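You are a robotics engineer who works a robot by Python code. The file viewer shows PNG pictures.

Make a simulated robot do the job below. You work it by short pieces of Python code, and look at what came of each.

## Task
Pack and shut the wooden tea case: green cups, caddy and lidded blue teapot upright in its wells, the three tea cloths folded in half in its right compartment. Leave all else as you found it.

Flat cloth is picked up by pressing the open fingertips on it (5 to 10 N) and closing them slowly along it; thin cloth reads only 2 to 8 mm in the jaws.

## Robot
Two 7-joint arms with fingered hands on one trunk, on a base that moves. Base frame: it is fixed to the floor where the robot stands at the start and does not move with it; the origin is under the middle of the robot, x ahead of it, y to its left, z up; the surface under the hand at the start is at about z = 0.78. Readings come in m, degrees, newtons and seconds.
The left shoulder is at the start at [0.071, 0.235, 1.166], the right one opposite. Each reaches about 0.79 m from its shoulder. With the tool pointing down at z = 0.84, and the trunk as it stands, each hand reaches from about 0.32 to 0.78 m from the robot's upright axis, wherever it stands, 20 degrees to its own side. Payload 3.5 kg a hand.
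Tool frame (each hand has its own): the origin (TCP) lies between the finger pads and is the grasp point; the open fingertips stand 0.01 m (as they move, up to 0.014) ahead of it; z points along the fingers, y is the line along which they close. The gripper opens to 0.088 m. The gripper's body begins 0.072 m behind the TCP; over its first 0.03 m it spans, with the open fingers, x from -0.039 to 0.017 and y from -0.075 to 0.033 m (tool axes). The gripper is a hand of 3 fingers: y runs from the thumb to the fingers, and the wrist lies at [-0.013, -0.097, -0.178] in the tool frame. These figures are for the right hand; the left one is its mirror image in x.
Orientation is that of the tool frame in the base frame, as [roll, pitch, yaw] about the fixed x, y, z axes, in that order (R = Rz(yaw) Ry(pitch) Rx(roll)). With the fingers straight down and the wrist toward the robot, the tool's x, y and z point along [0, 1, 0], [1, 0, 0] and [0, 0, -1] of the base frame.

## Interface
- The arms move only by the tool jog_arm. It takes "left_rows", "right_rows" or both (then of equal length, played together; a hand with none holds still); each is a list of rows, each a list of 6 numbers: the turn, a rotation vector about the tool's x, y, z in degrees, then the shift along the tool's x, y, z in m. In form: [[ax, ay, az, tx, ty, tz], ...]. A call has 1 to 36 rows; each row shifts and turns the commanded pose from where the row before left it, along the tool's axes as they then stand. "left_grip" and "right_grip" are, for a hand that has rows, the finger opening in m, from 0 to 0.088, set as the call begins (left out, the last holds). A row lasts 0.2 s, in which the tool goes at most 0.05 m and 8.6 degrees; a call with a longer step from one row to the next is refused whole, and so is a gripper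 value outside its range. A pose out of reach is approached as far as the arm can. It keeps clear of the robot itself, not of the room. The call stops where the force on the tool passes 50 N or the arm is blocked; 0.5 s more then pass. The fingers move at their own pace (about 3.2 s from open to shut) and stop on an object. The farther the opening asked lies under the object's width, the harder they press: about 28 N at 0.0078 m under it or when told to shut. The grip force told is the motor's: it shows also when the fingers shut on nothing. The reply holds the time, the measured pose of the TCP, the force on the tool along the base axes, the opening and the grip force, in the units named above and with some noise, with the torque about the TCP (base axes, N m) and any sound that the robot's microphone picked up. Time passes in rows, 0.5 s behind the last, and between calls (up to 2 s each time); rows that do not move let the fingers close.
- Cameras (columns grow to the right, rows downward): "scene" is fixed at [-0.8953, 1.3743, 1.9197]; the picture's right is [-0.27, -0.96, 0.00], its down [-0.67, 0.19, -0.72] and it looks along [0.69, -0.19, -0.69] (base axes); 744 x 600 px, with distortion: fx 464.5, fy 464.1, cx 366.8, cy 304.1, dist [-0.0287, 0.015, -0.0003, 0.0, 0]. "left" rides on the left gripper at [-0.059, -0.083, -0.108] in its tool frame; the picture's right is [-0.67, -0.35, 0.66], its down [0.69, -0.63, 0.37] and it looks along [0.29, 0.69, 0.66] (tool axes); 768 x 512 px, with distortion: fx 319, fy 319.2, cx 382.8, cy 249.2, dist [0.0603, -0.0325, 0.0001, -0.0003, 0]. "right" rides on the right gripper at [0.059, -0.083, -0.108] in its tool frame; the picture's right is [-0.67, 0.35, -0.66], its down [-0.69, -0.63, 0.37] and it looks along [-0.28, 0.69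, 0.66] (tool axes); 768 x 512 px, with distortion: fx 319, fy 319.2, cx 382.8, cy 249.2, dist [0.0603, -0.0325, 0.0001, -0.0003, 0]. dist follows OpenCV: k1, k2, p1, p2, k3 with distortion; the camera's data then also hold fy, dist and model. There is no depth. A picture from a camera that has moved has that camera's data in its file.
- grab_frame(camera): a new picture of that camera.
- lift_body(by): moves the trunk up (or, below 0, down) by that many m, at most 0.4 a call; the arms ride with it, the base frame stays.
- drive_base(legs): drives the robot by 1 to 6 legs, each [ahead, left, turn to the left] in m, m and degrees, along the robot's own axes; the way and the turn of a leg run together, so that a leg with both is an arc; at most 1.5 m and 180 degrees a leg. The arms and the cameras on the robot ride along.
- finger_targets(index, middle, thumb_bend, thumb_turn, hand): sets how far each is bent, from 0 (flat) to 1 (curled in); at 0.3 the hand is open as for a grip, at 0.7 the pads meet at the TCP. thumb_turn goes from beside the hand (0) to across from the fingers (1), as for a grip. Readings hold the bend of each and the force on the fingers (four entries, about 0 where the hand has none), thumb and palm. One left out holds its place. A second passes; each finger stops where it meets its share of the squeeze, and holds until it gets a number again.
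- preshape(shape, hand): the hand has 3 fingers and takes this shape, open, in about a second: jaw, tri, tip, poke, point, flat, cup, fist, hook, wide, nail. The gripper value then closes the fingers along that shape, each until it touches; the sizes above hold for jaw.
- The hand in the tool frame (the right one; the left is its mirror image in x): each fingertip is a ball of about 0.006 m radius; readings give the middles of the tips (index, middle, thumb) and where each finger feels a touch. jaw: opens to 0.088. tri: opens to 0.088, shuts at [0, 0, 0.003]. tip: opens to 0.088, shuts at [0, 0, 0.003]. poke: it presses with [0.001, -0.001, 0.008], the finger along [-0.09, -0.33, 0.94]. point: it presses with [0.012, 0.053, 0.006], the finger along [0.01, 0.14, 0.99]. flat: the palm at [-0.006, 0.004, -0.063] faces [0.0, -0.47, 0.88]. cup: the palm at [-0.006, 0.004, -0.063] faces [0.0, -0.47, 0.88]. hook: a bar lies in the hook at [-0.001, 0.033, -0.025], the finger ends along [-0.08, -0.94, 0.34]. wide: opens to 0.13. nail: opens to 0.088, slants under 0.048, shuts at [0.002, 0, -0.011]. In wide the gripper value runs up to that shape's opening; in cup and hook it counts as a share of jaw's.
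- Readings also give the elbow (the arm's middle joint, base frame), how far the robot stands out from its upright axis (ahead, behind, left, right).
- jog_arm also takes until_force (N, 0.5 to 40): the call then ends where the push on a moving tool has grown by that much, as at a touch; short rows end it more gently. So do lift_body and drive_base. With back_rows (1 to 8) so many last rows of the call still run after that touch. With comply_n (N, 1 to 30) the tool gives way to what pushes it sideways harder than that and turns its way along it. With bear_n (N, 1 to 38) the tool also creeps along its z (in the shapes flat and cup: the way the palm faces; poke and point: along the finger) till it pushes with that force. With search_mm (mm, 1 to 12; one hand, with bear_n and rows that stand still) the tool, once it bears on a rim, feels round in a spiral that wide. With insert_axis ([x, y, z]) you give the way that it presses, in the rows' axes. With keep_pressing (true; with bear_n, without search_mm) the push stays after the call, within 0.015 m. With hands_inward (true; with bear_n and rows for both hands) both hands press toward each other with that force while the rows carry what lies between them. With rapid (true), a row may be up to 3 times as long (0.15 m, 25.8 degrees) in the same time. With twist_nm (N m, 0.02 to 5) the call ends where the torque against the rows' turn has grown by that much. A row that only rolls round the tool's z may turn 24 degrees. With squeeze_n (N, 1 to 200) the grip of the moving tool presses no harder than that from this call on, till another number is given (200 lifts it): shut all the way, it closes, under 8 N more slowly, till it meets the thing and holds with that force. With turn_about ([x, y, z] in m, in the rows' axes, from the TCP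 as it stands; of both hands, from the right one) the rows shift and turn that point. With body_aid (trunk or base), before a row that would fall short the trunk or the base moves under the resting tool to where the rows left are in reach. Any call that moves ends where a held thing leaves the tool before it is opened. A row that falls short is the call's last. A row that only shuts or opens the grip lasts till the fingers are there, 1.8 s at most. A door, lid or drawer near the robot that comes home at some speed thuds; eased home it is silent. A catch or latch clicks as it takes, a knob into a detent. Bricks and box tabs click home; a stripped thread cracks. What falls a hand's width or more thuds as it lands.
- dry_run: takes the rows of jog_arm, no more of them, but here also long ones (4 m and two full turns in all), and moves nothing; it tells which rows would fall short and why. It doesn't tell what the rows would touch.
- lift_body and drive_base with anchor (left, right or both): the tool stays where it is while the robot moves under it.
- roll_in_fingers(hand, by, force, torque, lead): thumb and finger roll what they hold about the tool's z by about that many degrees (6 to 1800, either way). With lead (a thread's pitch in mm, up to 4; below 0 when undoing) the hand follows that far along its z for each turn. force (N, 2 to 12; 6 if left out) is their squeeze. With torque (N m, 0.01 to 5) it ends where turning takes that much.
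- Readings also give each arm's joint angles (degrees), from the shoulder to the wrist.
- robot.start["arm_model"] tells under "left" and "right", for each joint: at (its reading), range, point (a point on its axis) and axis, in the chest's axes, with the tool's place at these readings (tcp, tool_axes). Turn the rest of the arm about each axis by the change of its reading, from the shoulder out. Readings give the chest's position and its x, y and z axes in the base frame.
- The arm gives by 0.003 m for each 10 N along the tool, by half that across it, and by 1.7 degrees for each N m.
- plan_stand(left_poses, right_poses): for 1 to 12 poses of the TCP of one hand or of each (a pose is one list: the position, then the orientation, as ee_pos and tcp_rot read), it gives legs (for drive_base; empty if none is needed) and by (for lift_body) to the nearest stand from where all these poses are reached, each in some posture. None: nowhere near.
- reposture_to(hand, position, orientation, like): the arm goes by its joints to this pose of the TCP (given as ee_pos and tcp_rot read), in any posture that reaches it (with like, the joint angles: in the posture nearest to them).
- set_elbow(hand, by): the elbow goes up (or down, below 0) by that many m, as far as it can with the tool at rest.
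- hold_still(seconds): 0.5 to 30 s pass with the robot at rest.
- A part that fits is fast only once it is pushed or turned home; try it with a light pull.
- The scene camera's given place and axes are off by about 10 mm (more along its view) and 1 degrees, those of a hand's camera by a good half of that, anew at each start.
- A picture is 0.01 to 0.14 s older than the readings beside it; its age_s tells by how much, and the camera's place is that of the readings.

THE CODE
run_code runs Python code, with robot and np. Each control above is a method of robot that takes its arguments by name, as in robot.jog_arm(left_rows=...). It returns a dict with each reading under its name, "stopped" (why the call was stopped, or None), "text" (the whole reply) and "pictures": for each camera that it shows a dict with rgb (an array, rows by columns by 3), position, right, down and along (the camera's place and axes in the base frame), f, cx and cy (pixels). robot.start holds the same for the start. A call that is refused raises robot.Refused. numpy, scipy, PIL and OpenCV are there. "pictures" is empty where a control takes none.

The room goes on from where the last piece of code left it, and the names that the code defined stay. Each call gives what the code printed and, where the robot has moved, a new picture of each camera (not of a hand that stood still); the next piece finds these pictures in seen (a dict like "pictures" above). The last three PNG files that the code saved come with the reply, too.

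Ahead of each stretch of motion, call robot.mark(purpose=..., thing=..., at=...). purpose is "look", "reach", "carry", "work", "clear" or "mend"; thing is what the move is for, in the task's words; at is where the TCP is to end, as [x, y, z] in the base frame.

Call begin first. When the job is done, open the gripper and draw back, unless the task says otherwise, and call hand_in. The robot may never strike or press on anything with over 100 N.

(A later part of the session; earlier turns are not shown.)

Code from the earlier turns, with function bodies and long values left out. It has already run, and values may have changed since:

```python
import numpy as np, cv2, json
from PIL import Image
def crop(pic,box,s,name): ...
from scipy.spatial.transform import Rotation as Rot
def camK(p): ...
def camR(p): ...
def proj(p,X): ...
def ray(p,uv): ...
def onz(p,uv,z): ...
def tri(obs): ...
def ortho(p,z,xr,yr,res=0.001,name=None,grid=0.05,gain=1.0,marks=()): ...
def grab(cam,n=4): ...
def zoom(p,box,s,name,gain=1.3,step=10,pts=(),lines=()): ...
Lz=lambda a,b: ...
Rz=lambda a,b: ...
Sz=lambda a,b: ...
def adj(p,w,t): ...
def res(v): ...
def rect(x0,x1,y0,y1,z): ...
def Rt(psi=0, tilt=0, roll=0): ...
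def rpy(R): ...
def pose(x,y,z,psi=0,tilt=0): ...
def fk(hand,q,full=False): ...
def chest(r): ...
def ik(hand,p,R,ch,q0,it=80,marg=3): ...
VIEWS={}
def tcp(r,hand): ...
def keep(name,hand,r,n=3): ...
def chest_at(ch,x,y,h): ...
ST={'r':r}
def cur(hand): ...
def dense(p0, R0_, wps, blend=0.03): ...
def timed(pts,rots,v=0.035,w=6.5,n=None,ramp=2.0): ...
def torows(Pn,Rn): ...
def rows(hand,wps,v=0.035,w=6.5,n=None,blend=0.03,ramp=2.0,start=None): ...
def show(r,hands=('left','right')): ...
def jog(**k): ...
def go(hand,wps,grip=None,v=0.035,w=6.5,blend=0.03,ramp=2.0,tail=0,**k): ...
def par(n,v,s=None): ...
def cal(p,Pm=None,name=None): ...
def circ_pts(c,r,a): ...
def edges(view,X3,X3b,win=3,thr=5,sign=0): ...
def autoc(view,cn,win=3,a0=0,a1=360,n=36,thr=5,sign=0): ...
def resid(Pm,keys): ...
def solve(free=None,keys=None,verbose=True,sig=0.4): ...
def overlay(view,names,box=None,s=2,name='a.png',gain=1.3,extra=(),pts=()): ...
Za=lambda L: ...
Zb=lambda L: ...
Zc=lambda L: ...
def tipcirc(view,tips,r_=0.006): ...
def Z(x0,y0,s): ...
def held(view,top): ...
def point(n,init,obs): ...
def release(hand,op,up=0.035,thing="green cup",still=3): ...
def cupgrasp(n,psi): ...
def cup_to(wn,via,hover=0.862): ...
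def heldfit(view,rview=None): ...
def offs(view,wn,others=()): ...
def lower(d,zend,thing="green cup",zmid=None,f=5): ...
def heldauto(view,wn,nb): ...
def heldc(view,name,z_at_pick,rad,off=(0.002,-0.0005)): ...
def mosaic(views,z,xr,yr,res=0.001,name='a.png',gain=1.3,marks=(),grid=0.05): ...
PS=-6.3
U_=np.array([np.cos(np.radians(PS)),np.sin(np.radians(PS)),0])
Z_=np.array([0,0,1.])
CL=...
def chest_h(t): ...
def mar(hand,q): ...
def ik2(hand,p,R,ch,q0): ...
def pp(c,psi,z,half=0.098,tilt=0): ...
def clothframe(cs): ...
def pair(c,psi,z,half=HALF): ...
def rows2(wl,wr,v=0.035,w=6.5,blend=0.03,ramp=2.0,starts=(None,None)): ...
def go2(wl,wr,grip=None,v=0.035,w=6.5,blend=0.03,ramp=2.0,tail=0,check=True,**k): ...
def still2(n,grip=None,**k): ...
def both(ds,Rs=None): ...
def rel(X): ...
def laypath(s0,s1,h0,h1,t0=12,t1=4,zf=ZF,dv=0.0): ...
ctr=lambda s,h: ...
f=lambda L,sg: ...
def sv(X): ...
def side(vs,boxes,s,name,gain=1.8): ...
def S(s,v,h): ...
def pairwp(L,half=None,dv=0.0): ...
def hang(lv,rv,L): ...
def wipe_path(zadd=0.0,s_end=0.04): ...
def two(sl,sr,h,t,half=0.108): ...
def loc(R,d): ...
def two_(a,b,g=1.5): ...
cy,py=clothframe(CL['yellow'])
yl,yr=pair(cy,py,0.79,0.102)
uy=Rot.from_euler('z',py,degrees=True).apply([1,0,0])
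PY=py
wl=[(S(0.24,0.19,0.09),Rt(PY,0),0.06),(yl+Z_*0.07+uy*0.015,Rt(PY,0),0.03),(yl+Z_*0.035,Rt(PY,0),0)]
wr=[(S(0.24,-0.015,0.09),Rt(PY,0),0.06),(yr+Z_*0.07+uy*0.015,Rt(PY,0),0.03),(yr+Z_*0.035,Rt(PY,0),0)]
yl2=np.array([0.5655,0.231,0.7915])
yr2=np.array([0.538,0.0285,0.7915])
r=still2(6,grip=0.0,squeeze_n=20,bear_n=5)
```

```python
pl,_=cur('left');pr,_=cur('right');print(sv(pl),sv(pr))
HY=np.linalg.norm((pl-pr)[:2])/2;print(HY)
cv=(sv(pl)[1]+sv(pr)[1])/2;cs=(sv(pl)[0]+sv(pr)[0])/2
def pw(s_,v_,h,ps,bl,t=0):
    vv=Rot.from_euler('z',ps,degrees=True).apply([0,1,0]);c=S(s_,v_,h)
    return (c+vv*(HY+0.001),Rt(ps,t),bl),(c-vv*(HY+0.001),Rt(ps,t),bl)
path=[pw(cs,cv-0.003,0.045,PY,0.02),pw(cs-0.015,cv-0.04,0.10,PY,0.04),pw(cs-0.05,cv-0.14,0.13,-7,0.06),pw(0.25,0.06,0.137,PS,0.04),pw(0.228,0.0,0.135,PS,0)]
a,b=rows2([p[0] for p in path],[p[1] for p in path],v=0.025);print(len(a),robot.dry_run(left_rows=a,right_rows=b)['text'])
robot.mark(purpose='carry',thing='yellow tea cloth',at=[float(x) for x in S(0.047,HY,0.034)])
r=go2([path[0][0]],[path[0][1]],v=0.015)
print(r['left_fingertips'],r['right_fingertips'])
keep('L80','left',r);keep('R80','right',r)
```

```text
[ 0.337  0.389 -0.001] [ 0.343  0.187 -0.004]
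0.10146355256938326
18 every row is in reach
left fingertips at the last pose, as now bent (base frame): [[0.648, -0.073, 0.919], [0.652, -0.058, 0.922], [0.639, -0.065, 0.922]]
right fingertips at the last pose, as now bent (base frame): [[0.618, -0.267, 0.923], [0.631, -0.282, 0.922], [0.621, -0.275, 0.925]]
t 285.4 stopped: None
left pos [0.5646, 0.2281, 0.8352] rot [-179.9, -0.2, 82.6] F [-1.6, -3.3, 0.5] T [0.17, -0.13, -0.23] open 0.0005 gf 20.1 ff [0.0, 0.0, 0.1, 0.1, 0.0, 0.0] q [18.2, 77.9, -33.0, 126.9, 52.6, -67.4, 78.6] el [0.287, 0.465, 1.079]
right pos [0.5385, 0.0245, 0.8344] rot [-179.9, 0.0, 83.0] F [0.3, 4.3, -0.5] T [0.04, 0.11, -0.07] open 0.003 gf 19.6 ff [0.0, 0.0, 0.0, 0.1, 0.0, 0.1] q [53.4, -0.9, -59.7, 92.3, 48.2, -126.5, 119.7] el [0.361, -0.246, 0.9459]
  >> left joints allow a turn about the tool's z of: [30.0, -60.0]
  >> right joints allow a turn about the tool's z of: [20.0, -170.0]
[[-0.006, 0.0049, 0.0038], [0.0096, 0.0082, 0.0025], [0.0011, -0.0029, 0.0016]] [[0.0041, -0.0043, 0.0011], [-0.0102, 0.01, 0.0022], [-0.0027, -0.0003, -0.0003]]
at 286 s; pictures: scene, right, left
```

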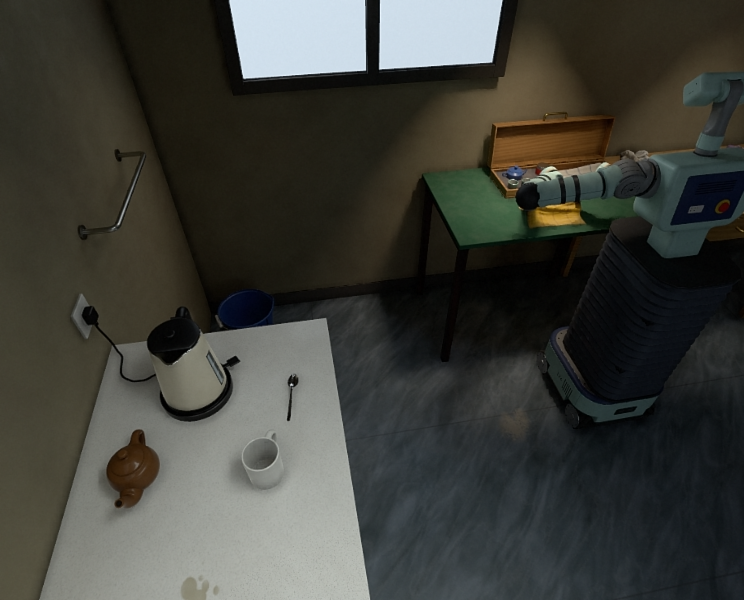

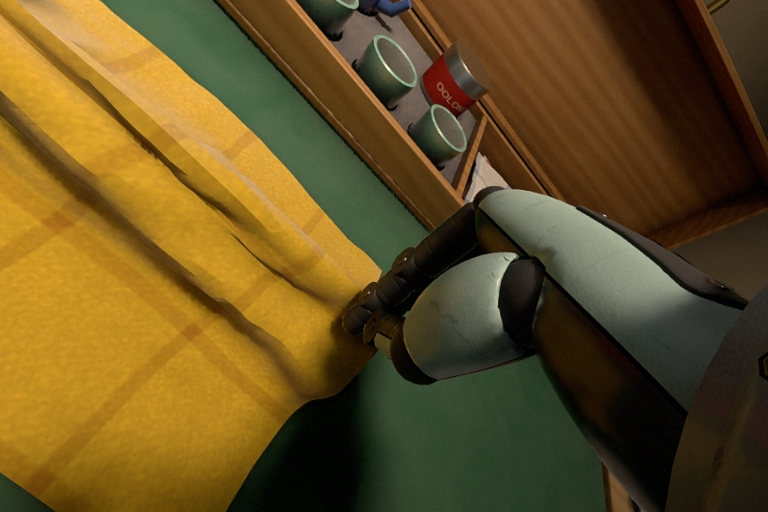

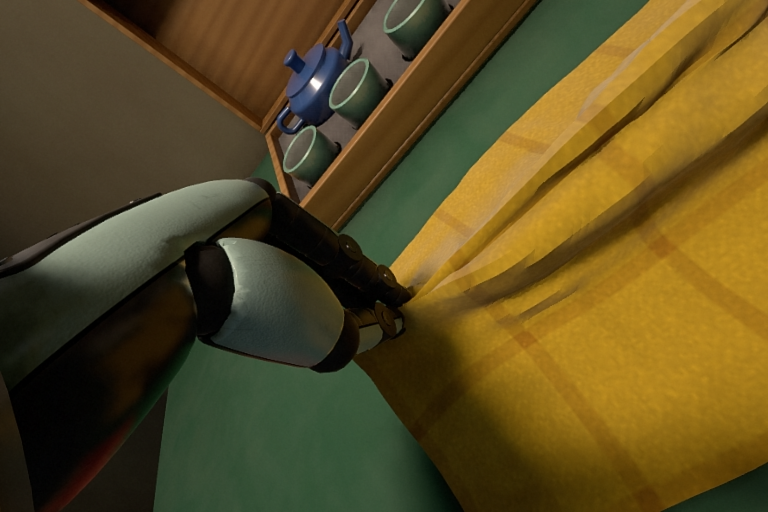

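```python
HY-=0.0008
path=[pw(cs-0.012,cv-0.03,0.10,PY,0.04),pw(cs-0.05,cv-0.14,0.132,-7,0.06),pw(0.25,0.06,0.137,PS,0.04),pw(0.228,0.0,0.135,PS,0)]
r=go2([p[0] for p in path],[p[1] for p in path],v=0.026)
print(r['left_fingertips'],r['right_fingertips'])
keep('L81','left',r);keep('R81','right',r)
zoom(VIEWS['L81'],(360,60,768,440),2.5,'a.png',gain=1.6,step=20)
zoom(VIEWS['R81'],(0,60,420,440),2.5,'b.png',gain=1.6,step=20)
```

```text
t 289.5 stopped: None
left pos [0.6424, -0.0698, 0.9273] rot [179.9, -0.2, 83.6] F [-0.6, -2.6, 0.3] T [0.08, 0.03, 0.02] open 0.0 gf 20.0 ff [0.1, 0.0, 0.0, 0.0, 0.1, 0.0] q [67.3, 30.6, -53.2, 102.5, 70.3, -114.9, 107.8] el [0.48, 0.227, 1.044]
right pos [0.6184, -0.2733, 0.9268] rot [-179.9, -0.4, 83.3] F [1.1, 3.5, -1.1] T [0.2, 0.21, -0.09] open 0.003 gf 20.5 ff [0.0, 0.0, 0.0, 0.1, 0.0, 0.1] q [48.4, 42.6, -32.2, 112.7, 69.5, -112.7, 88.8] el [0.334, -0.47, 1.003]
  >> left joints allow a turn about the tool's z of: [160.0, -40.0]
  >> right joints allow a turn about the tool's z of: [40.0, -150.0]
[[-0.006, 0.0049, 0.0038], [0.0096, 0.0082, 0.0025], [0.0007, -0.0018, 0.0011]] [[0.0041, -0.0043, 0.0011], [-0.0102, 0.01, 0.0022], [-0.0027, -0.0003, -0.0003]]
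at 290 s; pictures: scene, right, left, a.png, b.png
```

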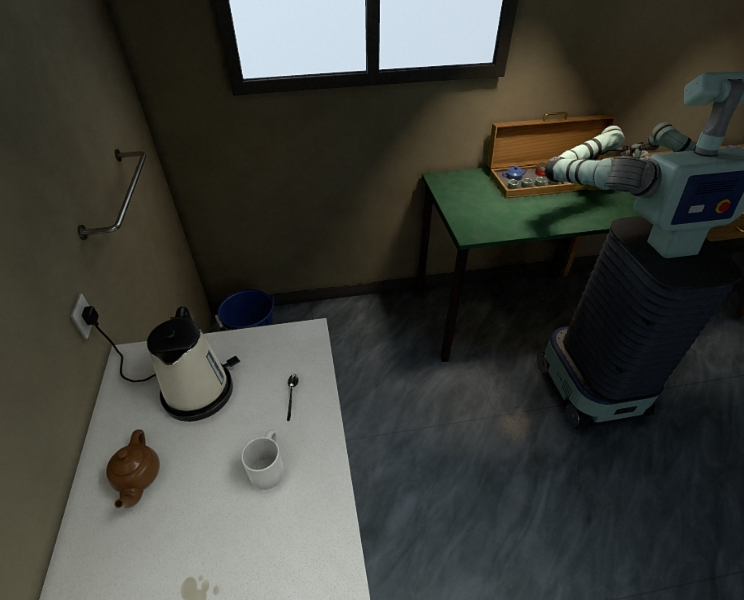

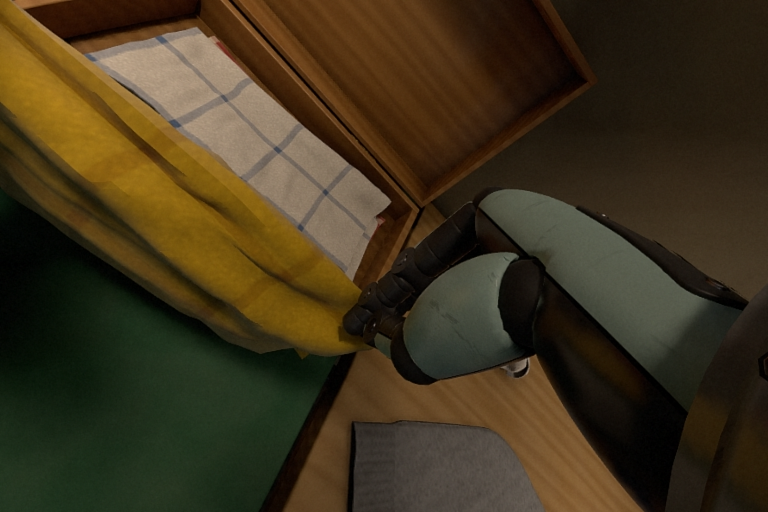

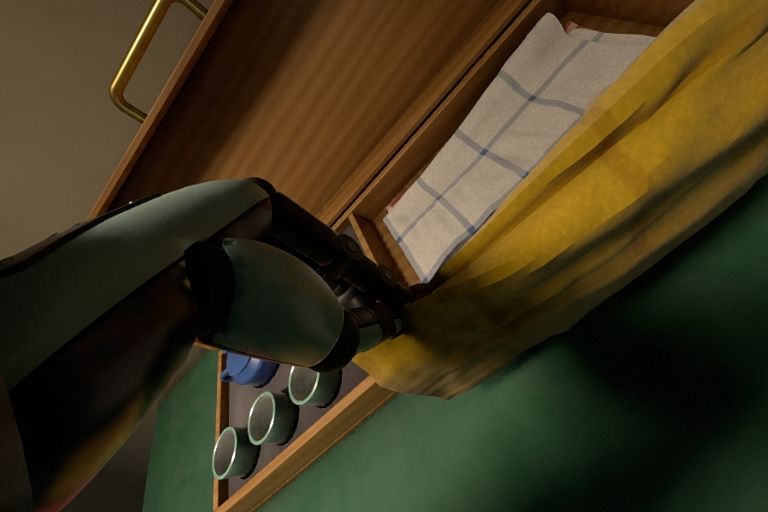

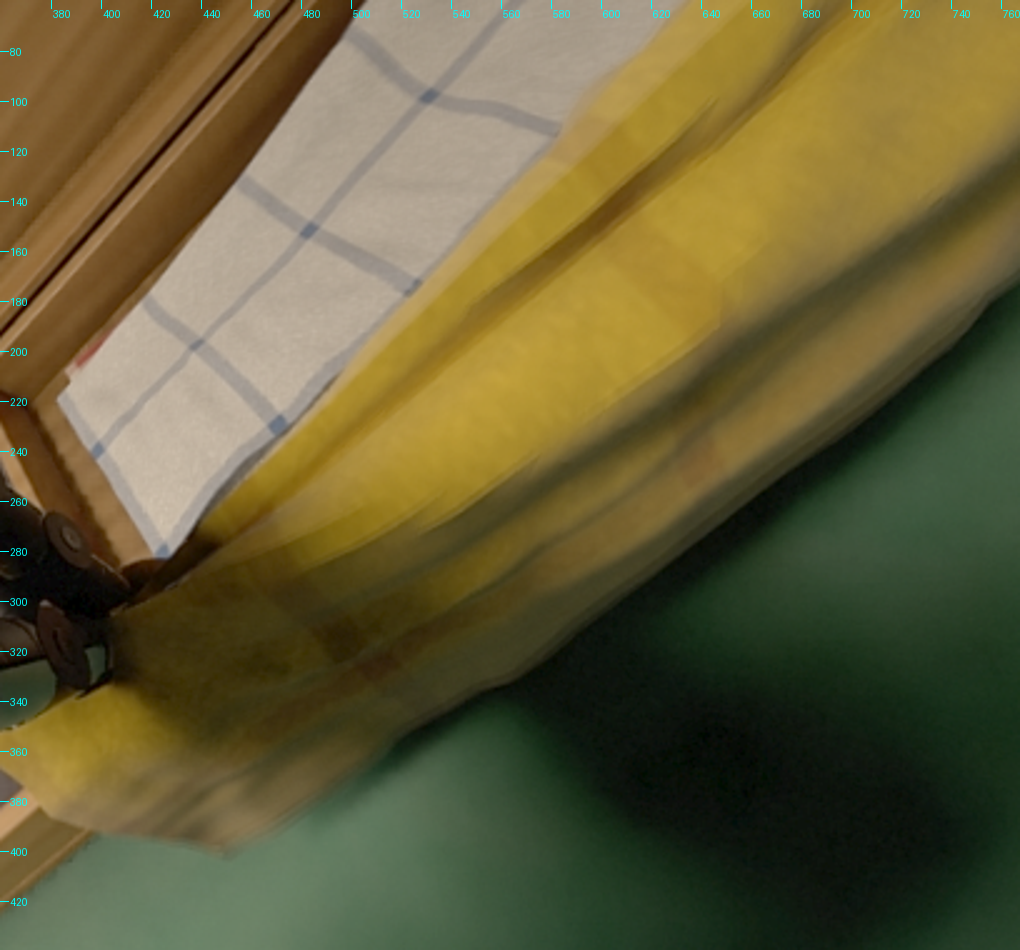

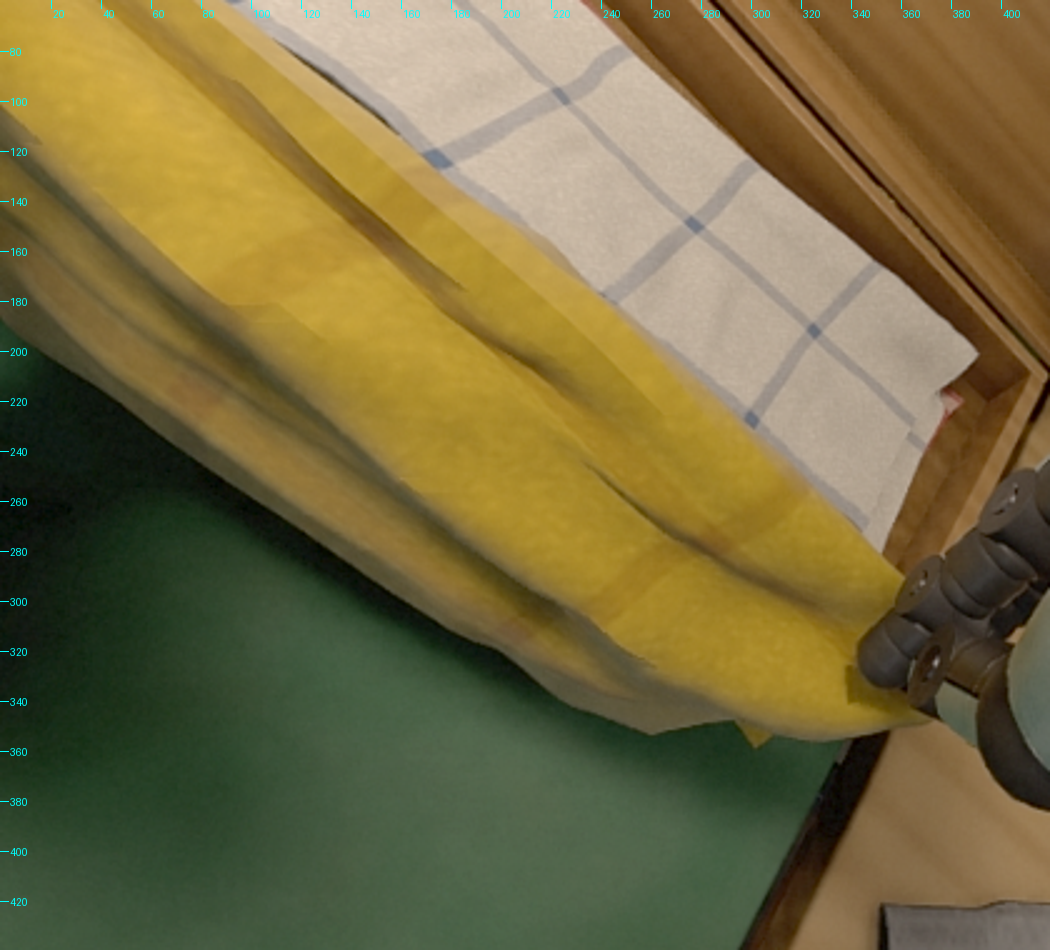

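```python
hang('L81','R81',[('near0',(640,243),(80,219)),('bulge0',(645,182),(92,175)),('valley0',(597,146),(145,150)),('farcrest0',(581,125),(172,133))])
def epi(va,uv,vb,rng):
    c=cal(va);d=ray(c,uv)[0];o=np.array(c['position']);return [sv(o+d*t) for t in rng]
for n,v_,uv in [('nearR corner','R81',(258,353)),('other R','R81',(302,358)),('nearL corner','L81',(450,400)),('bottom0','L81',(655,262))]:
    print(n,epi(v_,uv,None,[0.16,0.2,0.24,0.28]))
print(sv(cur('left')[0]),sv(cur('right')[0]))
sc=grab('scene',4);zoom(sc,(520,130,640,220),8,'a.png',gain=1.8,step=10)
```

```text
near0 [0.247 0.007 0.081] 0.2
bulge0 [0.25  0.002 0.125] 1.1
valley0 [0.232 0.    0.129] 1.4
farcrest0 [ 0.224 -0.001  0.135] 0.6
nearR corner [array([ 0.255, -0.081,  0.098]), array([ 0.242, -0.09 ,  0.061]), array([ 0.23 , -0.098,  0.024]), array([ 0.217, -0.106, -0.013])]
other R [array([ 0.248, -0.098,  0.105]), array([ 0.233, -0.11 ,  0.07 ]), array([ 0.219, -0.122,  0.035]), array([ 0.205, -0.135, -0.001])]
nearL corner [array([0.259, 0.108, 0.1  ]), array([0.247, 0.125, 0.066]), array([0.235, 0.141, 0.032]), array([ 0.223,  0.158, -0.003])]
bottom0 [array([0.259, 0.012, 0.089]), array([0.247, 0.004, 0.051]), array([ 0.235, -0.004,  0.014]), array([ 0.223, -0.011, -0.023])]
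[0.228 0.101 0.135] [ 0.229 -0.104  0.135]
at 290 s; pictures: a.png
```

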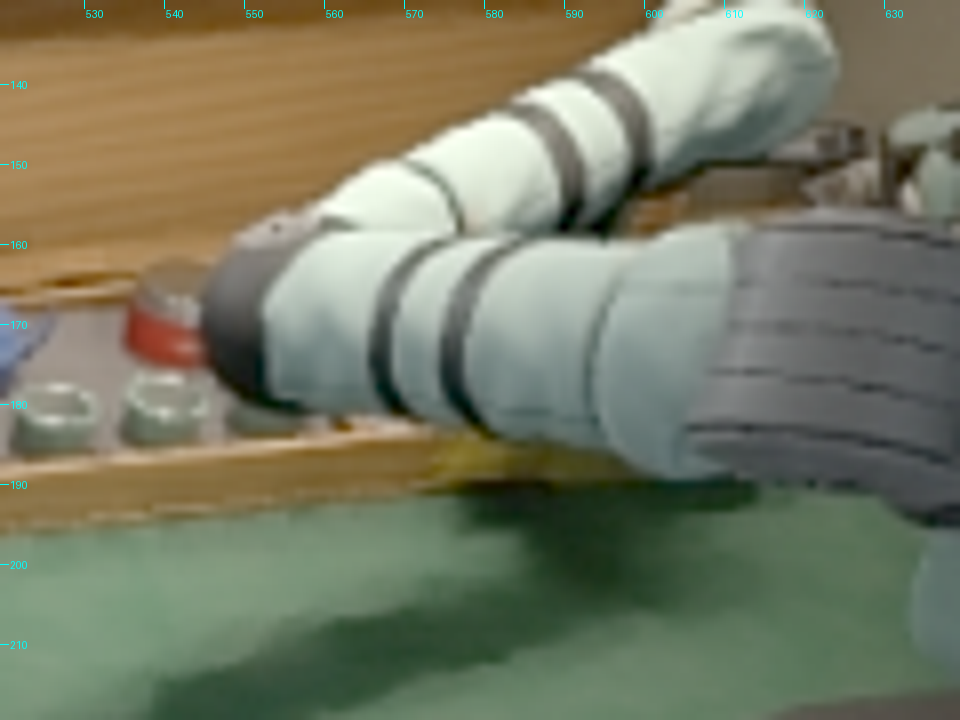

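```python
wl,wr=pairwp([(0.18,0.112,2,0.025),(0.128,0.084,6,0.03),(0.085,0.06,9,0.03),(0.040,0.033,11,0)],dv=-0.005)
r=go2(wl,wr,v=0.014)
print(r['left_fingertips'],r['right_fingertips'])
keep('L82','left',r);keep('R82','right',r)
```

```text
t 294.3 stopped: None
left pos [0.8302, -0.0942, 0.8248] rot [169.2, 0.1, 83.8] F [-1.4, -2.9, 2.9] T [0.08, 0.24, 0.03] open 0.0 gf 19.6 ff [0.0, 0.1, 0.1, 0.0, 0.0, 0.0] q [77.0, 8.3, -60.4, 30.7, 39.9, -50.0, 69.7] el [0.475, 0.099, 1.056]
right pos [0.8077, -0.2981, 0.8249] rot [169.0, 0.2, 84.0] F [1.7, 3.0, 1.1] T [0.0, 0.41, 0.06] open 0.003 gf 20.1 ff [0.0, 0.1, 0.0, 0.0, 0.0, 0.0] q [61.7, 25.6, -40.4, 52.4, 37.9, -54.2, 53.4] el [0.4, -0.377, 1.014]
  >> left joints allow a turn about the tool's z of: [20.0, -10.0]
  >> right joints allow a turn about the tool's z of: [50.0, -30.0]
[[-0.006, 0.0049, 0.0038], [0.0096, 0.0082, 0.0025], [0.0007, -0.0018, 0.0011]] [[0.0041, -0.0043, 0.0011], [-0.0102, 0.01, 0.0022], [-0.0027, -0.0003, -0.0003]]
at 294 s; pictures: scene, right, left
```

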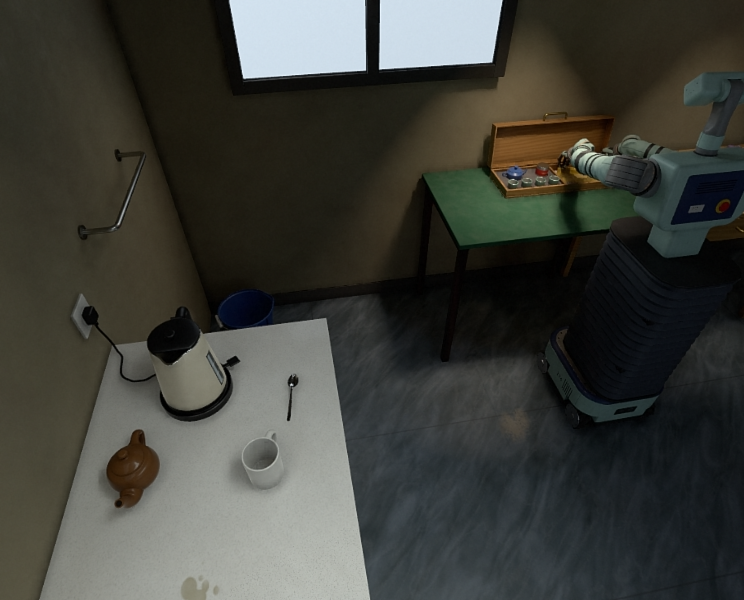

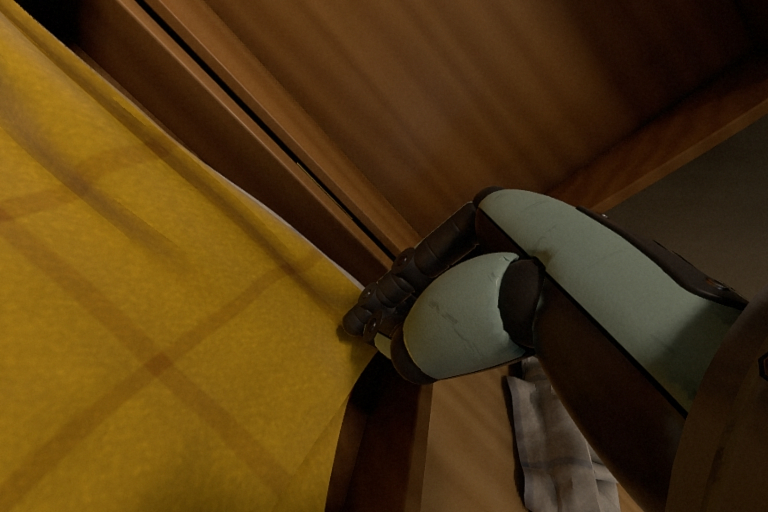

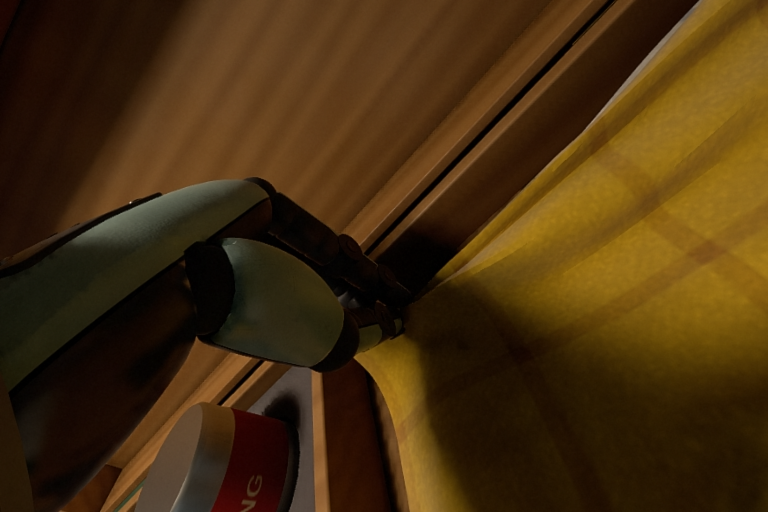

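```python
hang('L82','R82',[('near0',(706,251),(0,212)),('bulge0',(650,195),(80,185)),('valley',(597,140),(160,152))])
for z in(0.802,0.81):print(sv(onz(cal('R82'),(158,365),z).ravel()),sv(onz(cal('L82'),(520,352),z).ravel()),sv(onz(cal('L82'),(403,432),z).ravel()))
sc=grab('scene',6);zoom(sc,(540,140,630,205),10,'a.png',gain=1.8,step=10)
```

```text
near0 [0.079 0.004 0.005] 4.5
bulge0 [ 0.059 -0.001  0.012] 0.3
valley [ 0.037 -0.006  0.025] 0.2
[ 0.089 -0.058  0.01 ] [0.075 0.064 0.01 ] [0.072 0.122 0.01 ]
[ 0.092 -0.057  0.018] [0.079 0.062 0.018] [0.077 0.116 0.018]
at 294 s; pictures: a.png
```

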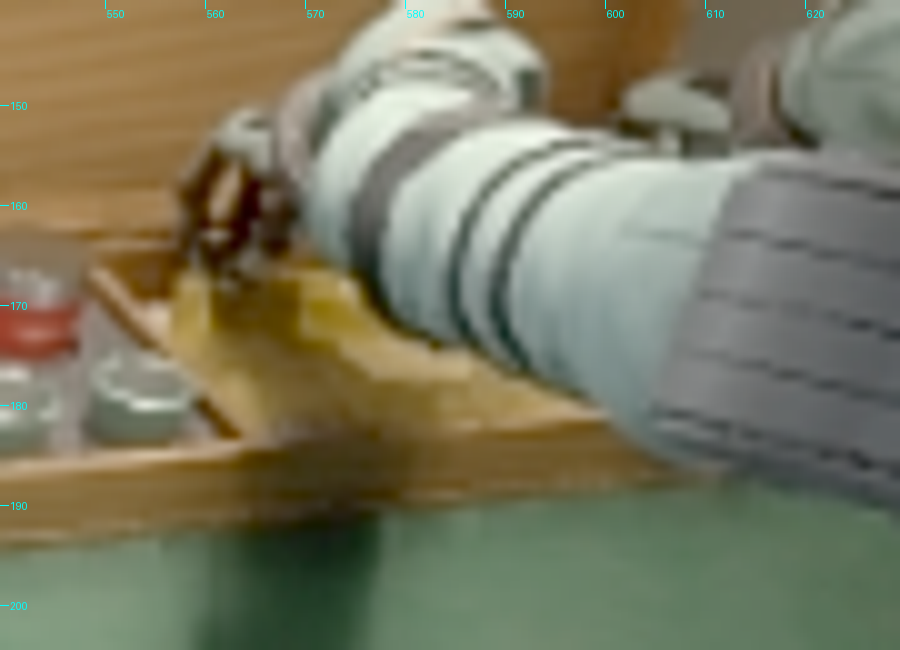

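```python
wl,wr=pairwp([(0.046,0.068,11,0)],dv=-0.005)
robot.mark(purpose='clear',thing='yellow tea cloth',at=[float(x) for x in wl[-1][0]])
a,b=rows2(wl,wr,v=0.014)
a=[[0]*6]*6+a;b=[[0]*6]*6+b
r=jog(left_rows=a,right_rows=b,left_grip=0.032,right_grip=0.032)
keep('L83','left',r);keep('R83','right',r)
```

```text
t 298.6 stopped: None
left pos [0.8212, -0.0899, 0.8599] rot [168.6, 0.0, 83.9] F [-2.2, 0.4, -0.4] T [0.1, -0.21, -0.22] open 0.0329 gf 0.0 ff [0.0, 0.0, 0.0, 0.0, 0.0, 0.1] q [76.0, 15.7, -60.3, 47.2, 42.2, -61.3, 76.4] el [0.486, 0.136, 1.06]
right pos [0.7989, -0.2954, 0.8593] rot [169.1, 0.3, 83.4] F [-0.9, 0.2, -0.1] T [0.14, 0.08, -0.18] open 0.0327 gf 0.0 ff [0.0, 0.0, 0.0, 0.0, 0.1, 0.0] q [60.9, 28.2, -38.1, 61.5, 40.2, -63.4, 57.0] el [0.396, -0.3921, 1.017]
  >> left joints allow a turn about the tool's z of: [30.0, -30.0]
  >> right joints allow a turn about the tool's z of: [60.0, -60.0]
at 299 s; pictures: scene, right, left
```

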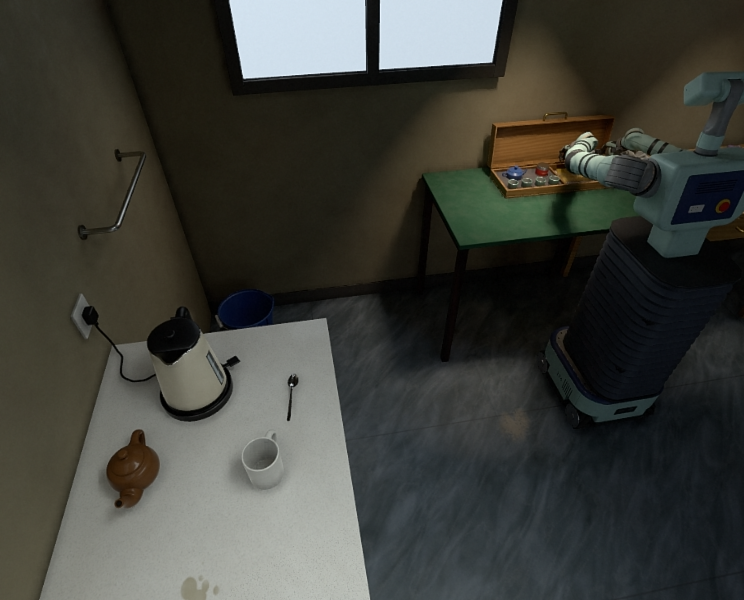

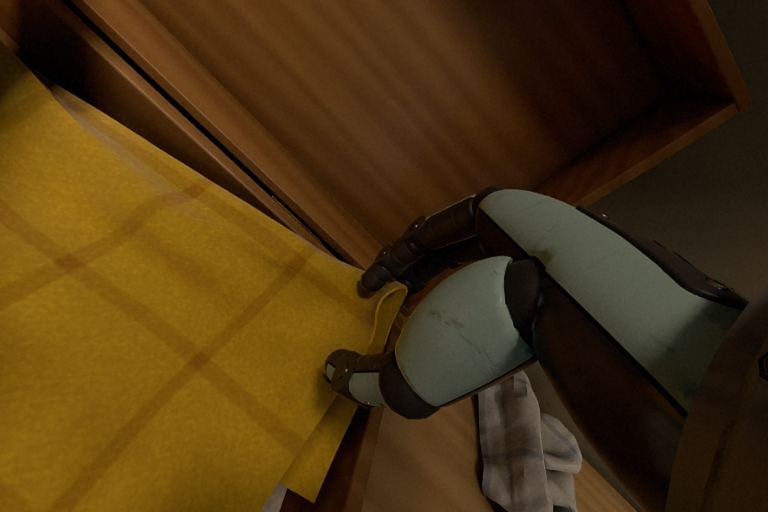

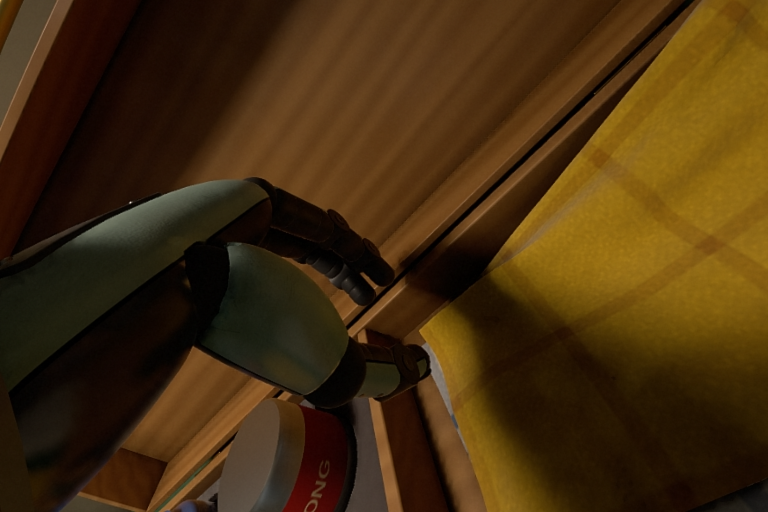

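```python
hang('L83','R83',[('near0',(709,245),(69,263)),('mid0',(598,158),(195,190))])
R_=cal('R83');L=cal('L83')
for n,v_,uv in [('near-.06','R83',(199,360)),('botR corner','R83',(313,503)),('crest','R83',(400,287)),('nearR','R83',(298,450))]:
    print(n,epi(v_,uv,None,[0.11,0.13,0.15,0.17,0.19]))
for n,uv in[('near.06',(563,337)),('topedge',(683,500)),('foldL',(420,331))]:print(n,sv(onz(L,uv,0.803).ravel()),sv(onz(L,uv,0.81).ravel()))
p,R=cur('right');print([sv(p+R@np.array(t)) for t in r['right_fingertips']],r['right_bend'])
zoom(VIEWS['R83'],(260,220,460,420),5,'a.png',gain=2.2,step=20)
sc=grab('scene',6);zoom(sc,(540,130,630,205),10,'b.png',gain=1.8,step=10)
```

```text
near0 [ 0.07  -0.007  0.004] 1.2
mid0 [ 0.017 -0.012  0.024] 1.3
near-.06 [array([ 0.098, -0.062,  0.062]), array([ 0.09 , -0.064,  0.044]), array([ 0.081, -0.066,  0.026]), array([ 0.073, -0.069,  0.008]), array([ 0.065, -0.071, -0.01 ])]
botR corner [array([ 0.115, -0.107,  0.072]), array([ 0.11 , -0.117,  0.056]), array([ 0.105, -0.128,  0.039]), array([ 0.099, -0.138,  0.023]), array([ 0.094, -0.148,  0.007])]
crest [array([ 0.061, -0.093,  0.102]), array([ 0.046, -0.101,  0.092]), array([ 0.031, -0.109,  0.081]), array([ 0.016, -0.117,  0.07 ]), array([ 0.002, -0.125,  0.059])]
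nearR [array([ 0.106, -0.098,  0.07 ]), array([ 0.099, -0.107,  0.053]), array([ 0.092, -0.115,  0.037]), array([ 0.086, -0.124,  0.02 ]), array([ 0.079, -0.133,  0.003])]
near.06 [0.07  0.055 0.011] [0.074 0.055 0.018]
topedge [0.127 0.06  0.011] [0.128 0.059 0.018]
foldL [0.016 0.118 0.011] [0.022 0.114 0.018]
[array([ 0.026, -0.101,  0.068]), array([ 0.025, -0.116,  0.068]), array([ 0.07 , -0.107,  0.061])] [0.56, 0.55, 0.54, 1.0]
at 299 s; pictures: a.png, b.png
```

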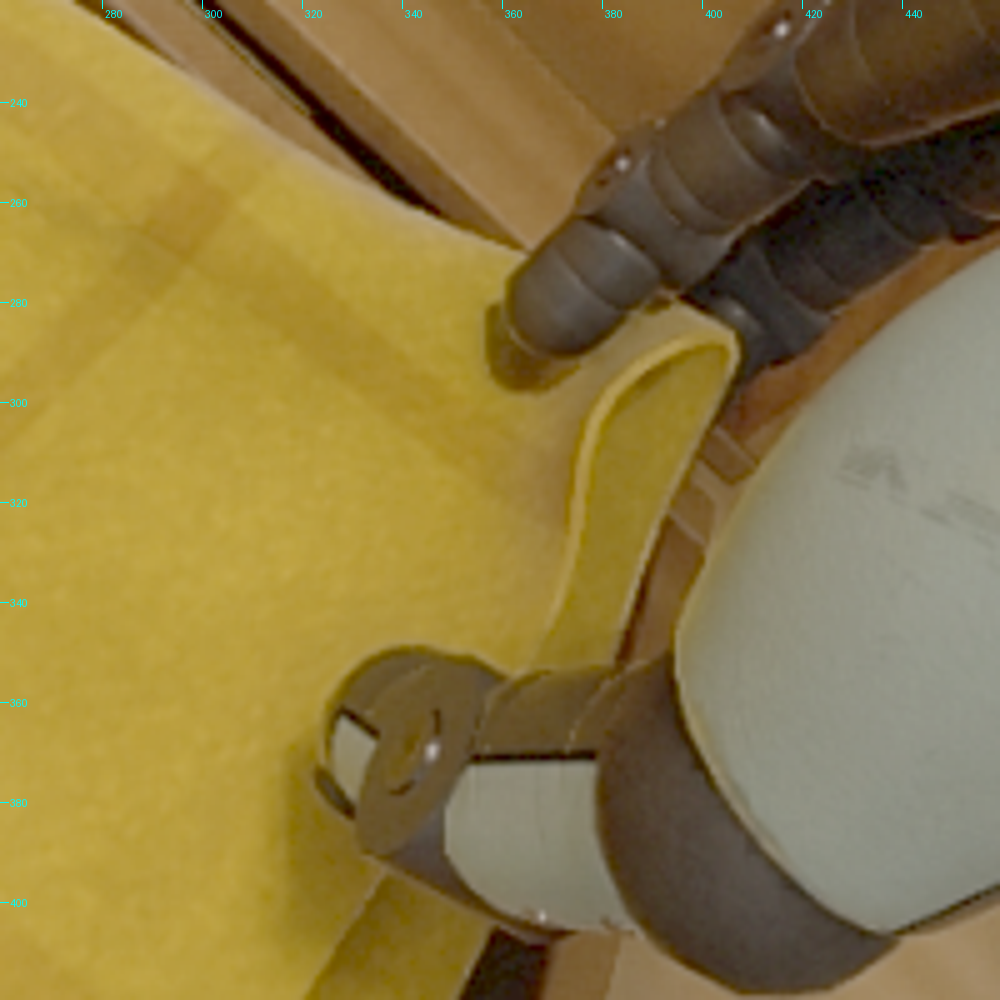

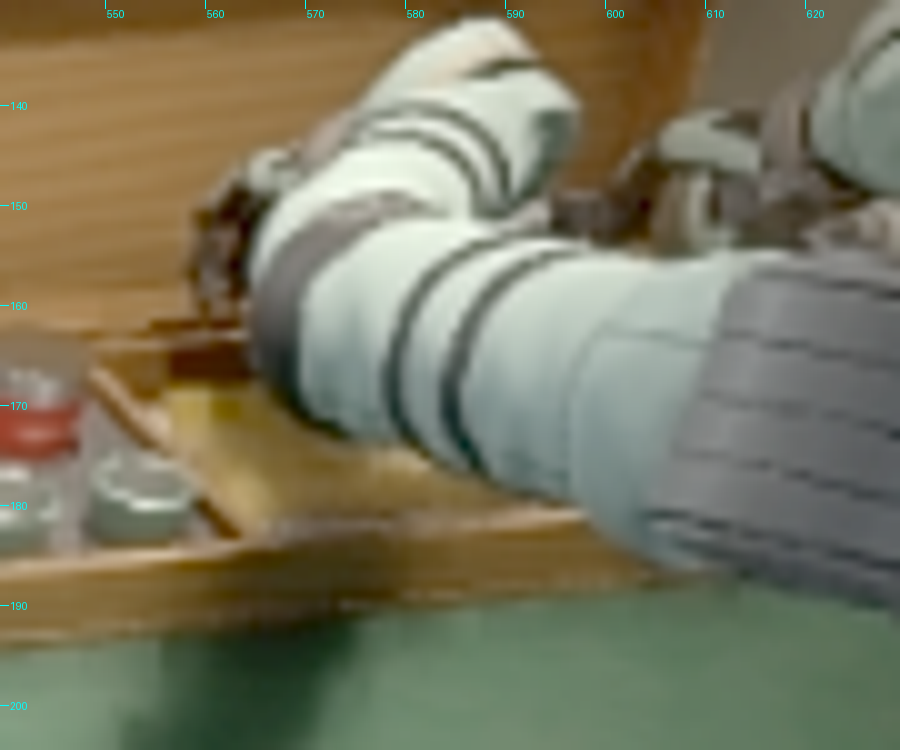

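```python
pr,Rr=cur('right')
tg=pr-U_*0.012-Z_*0.02
robot.mark(purpose='mend',thing='yellow tea cloth',at=[float(x) for x in tg])
r=go('right',[(tg,Rr,0)],v=0.008)
ST['r']=r
keep('L84','left',r);keep('R84','right',r)
p,R=cur('right');print([sv(p+R@np.array(t)) for t in r['right_fingertips']])
Image.fromarray(np.hstack([(255*(VIEWS[k]['rgb']/255.)**(1/1.7)).astype(np.uint8) for k in('L84','R84')])).save('a.png')
```

```text
t 299.9 stopped: None
right pos [0.7875, -0.2936, 0.8401] rot [169.0, 0.3, 83.4] F [0.7, 0.6, 1.4] T [0.16, 0.25, -0.01] open 0.0327 gf 0.0 ff [0.1, 0.0, 0.0, 0.0, 0.1, 0.1] q [58.0, 28.3, -38.4, 63.8, 37.7, -62.7, 58.7] el [0.387, -0.395, 1.004]
  >> right joints allow a turn about the tool's z of: [60.0, -60.0]
[array([ 0.038, -0.101,  0.049]), array([ 0.037, -0.115,  0.049]), array([ 0.081, -0.106,  0.042])]
at 300 s; pictures: scene, right, a.png
```

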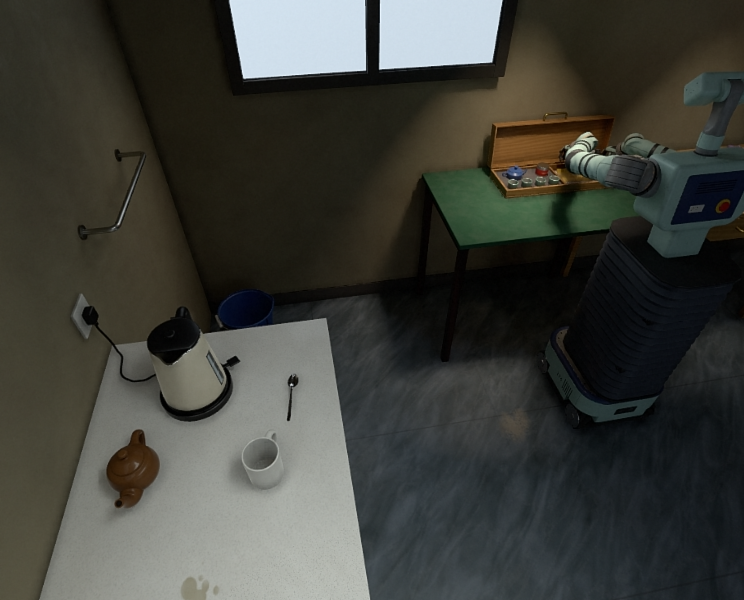

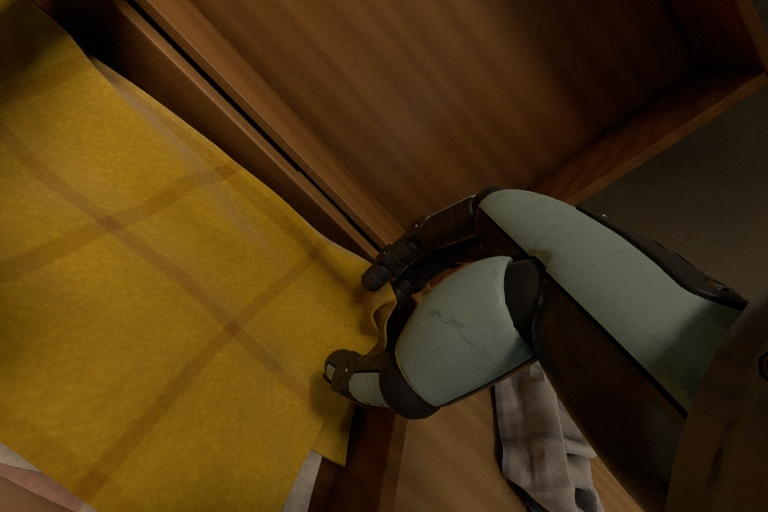

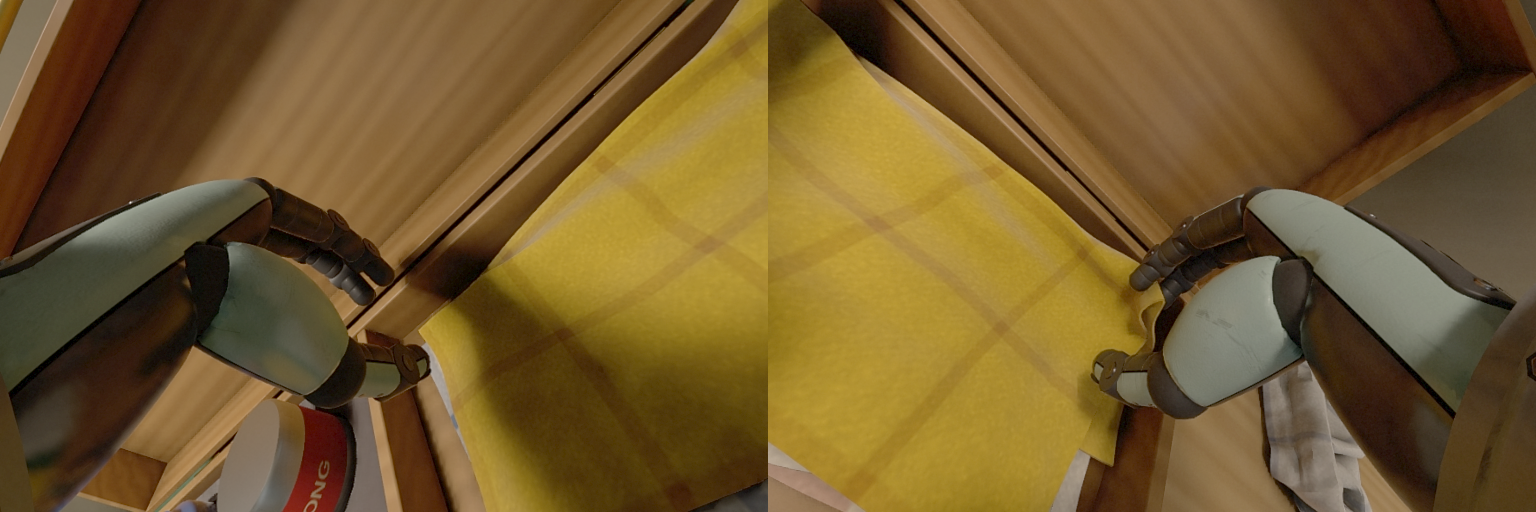

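```python
for n,a_,b_ in [('botR',(313,503),(345,466)),('near-.06',(199,360),(233,328)),('near0',(69,263),(110,224)),('cross',(281,485),(311,450))]:
    X,e=tri([(cal('R83'),a_),(cal('R84'),b_)]);print(n,sv(X),np.abs(e).max())
mosaic(['L84','R84'],0.801,(0.68,0.90),(-0.36,-0.04),0.0004,'c.png',gain=1.7,grid=0.02)
zoom(VIEWS['R84'],(270,220,470,500),4,'a.png',gain=2.2,step=20)
R_=cal('R84')
for uv in[(85,505),(0,442),(311,450),(345,466),(285,510),(322,457)]:print(uv,sv(onz(R_,uv,0.801).ravel()))
```

```text
botR [ 0.093 -0.15   0.003] 2.1
near-.06 [ 0.066 -0.071 -0.008] 0.1
near0 [ 0.07  -0.007  0.006] 0.0
cross [ 0.088 -0.139 -0.013] 2.0
(85, 505) [ 0.14  -0.067  0.009]
(0, 442) [ 0.138 -0.04   0.009]
(311, 450) [ 0.098 -0.125  0.009]
(345, 466) [ 0.095 -0.144  0.009]
(285, 510) [ 0.119 -0.124  0.009]
(322, 457) [ 0.097 -0.131  0.009]
at 300 s; pictures: c.png, a.png
```

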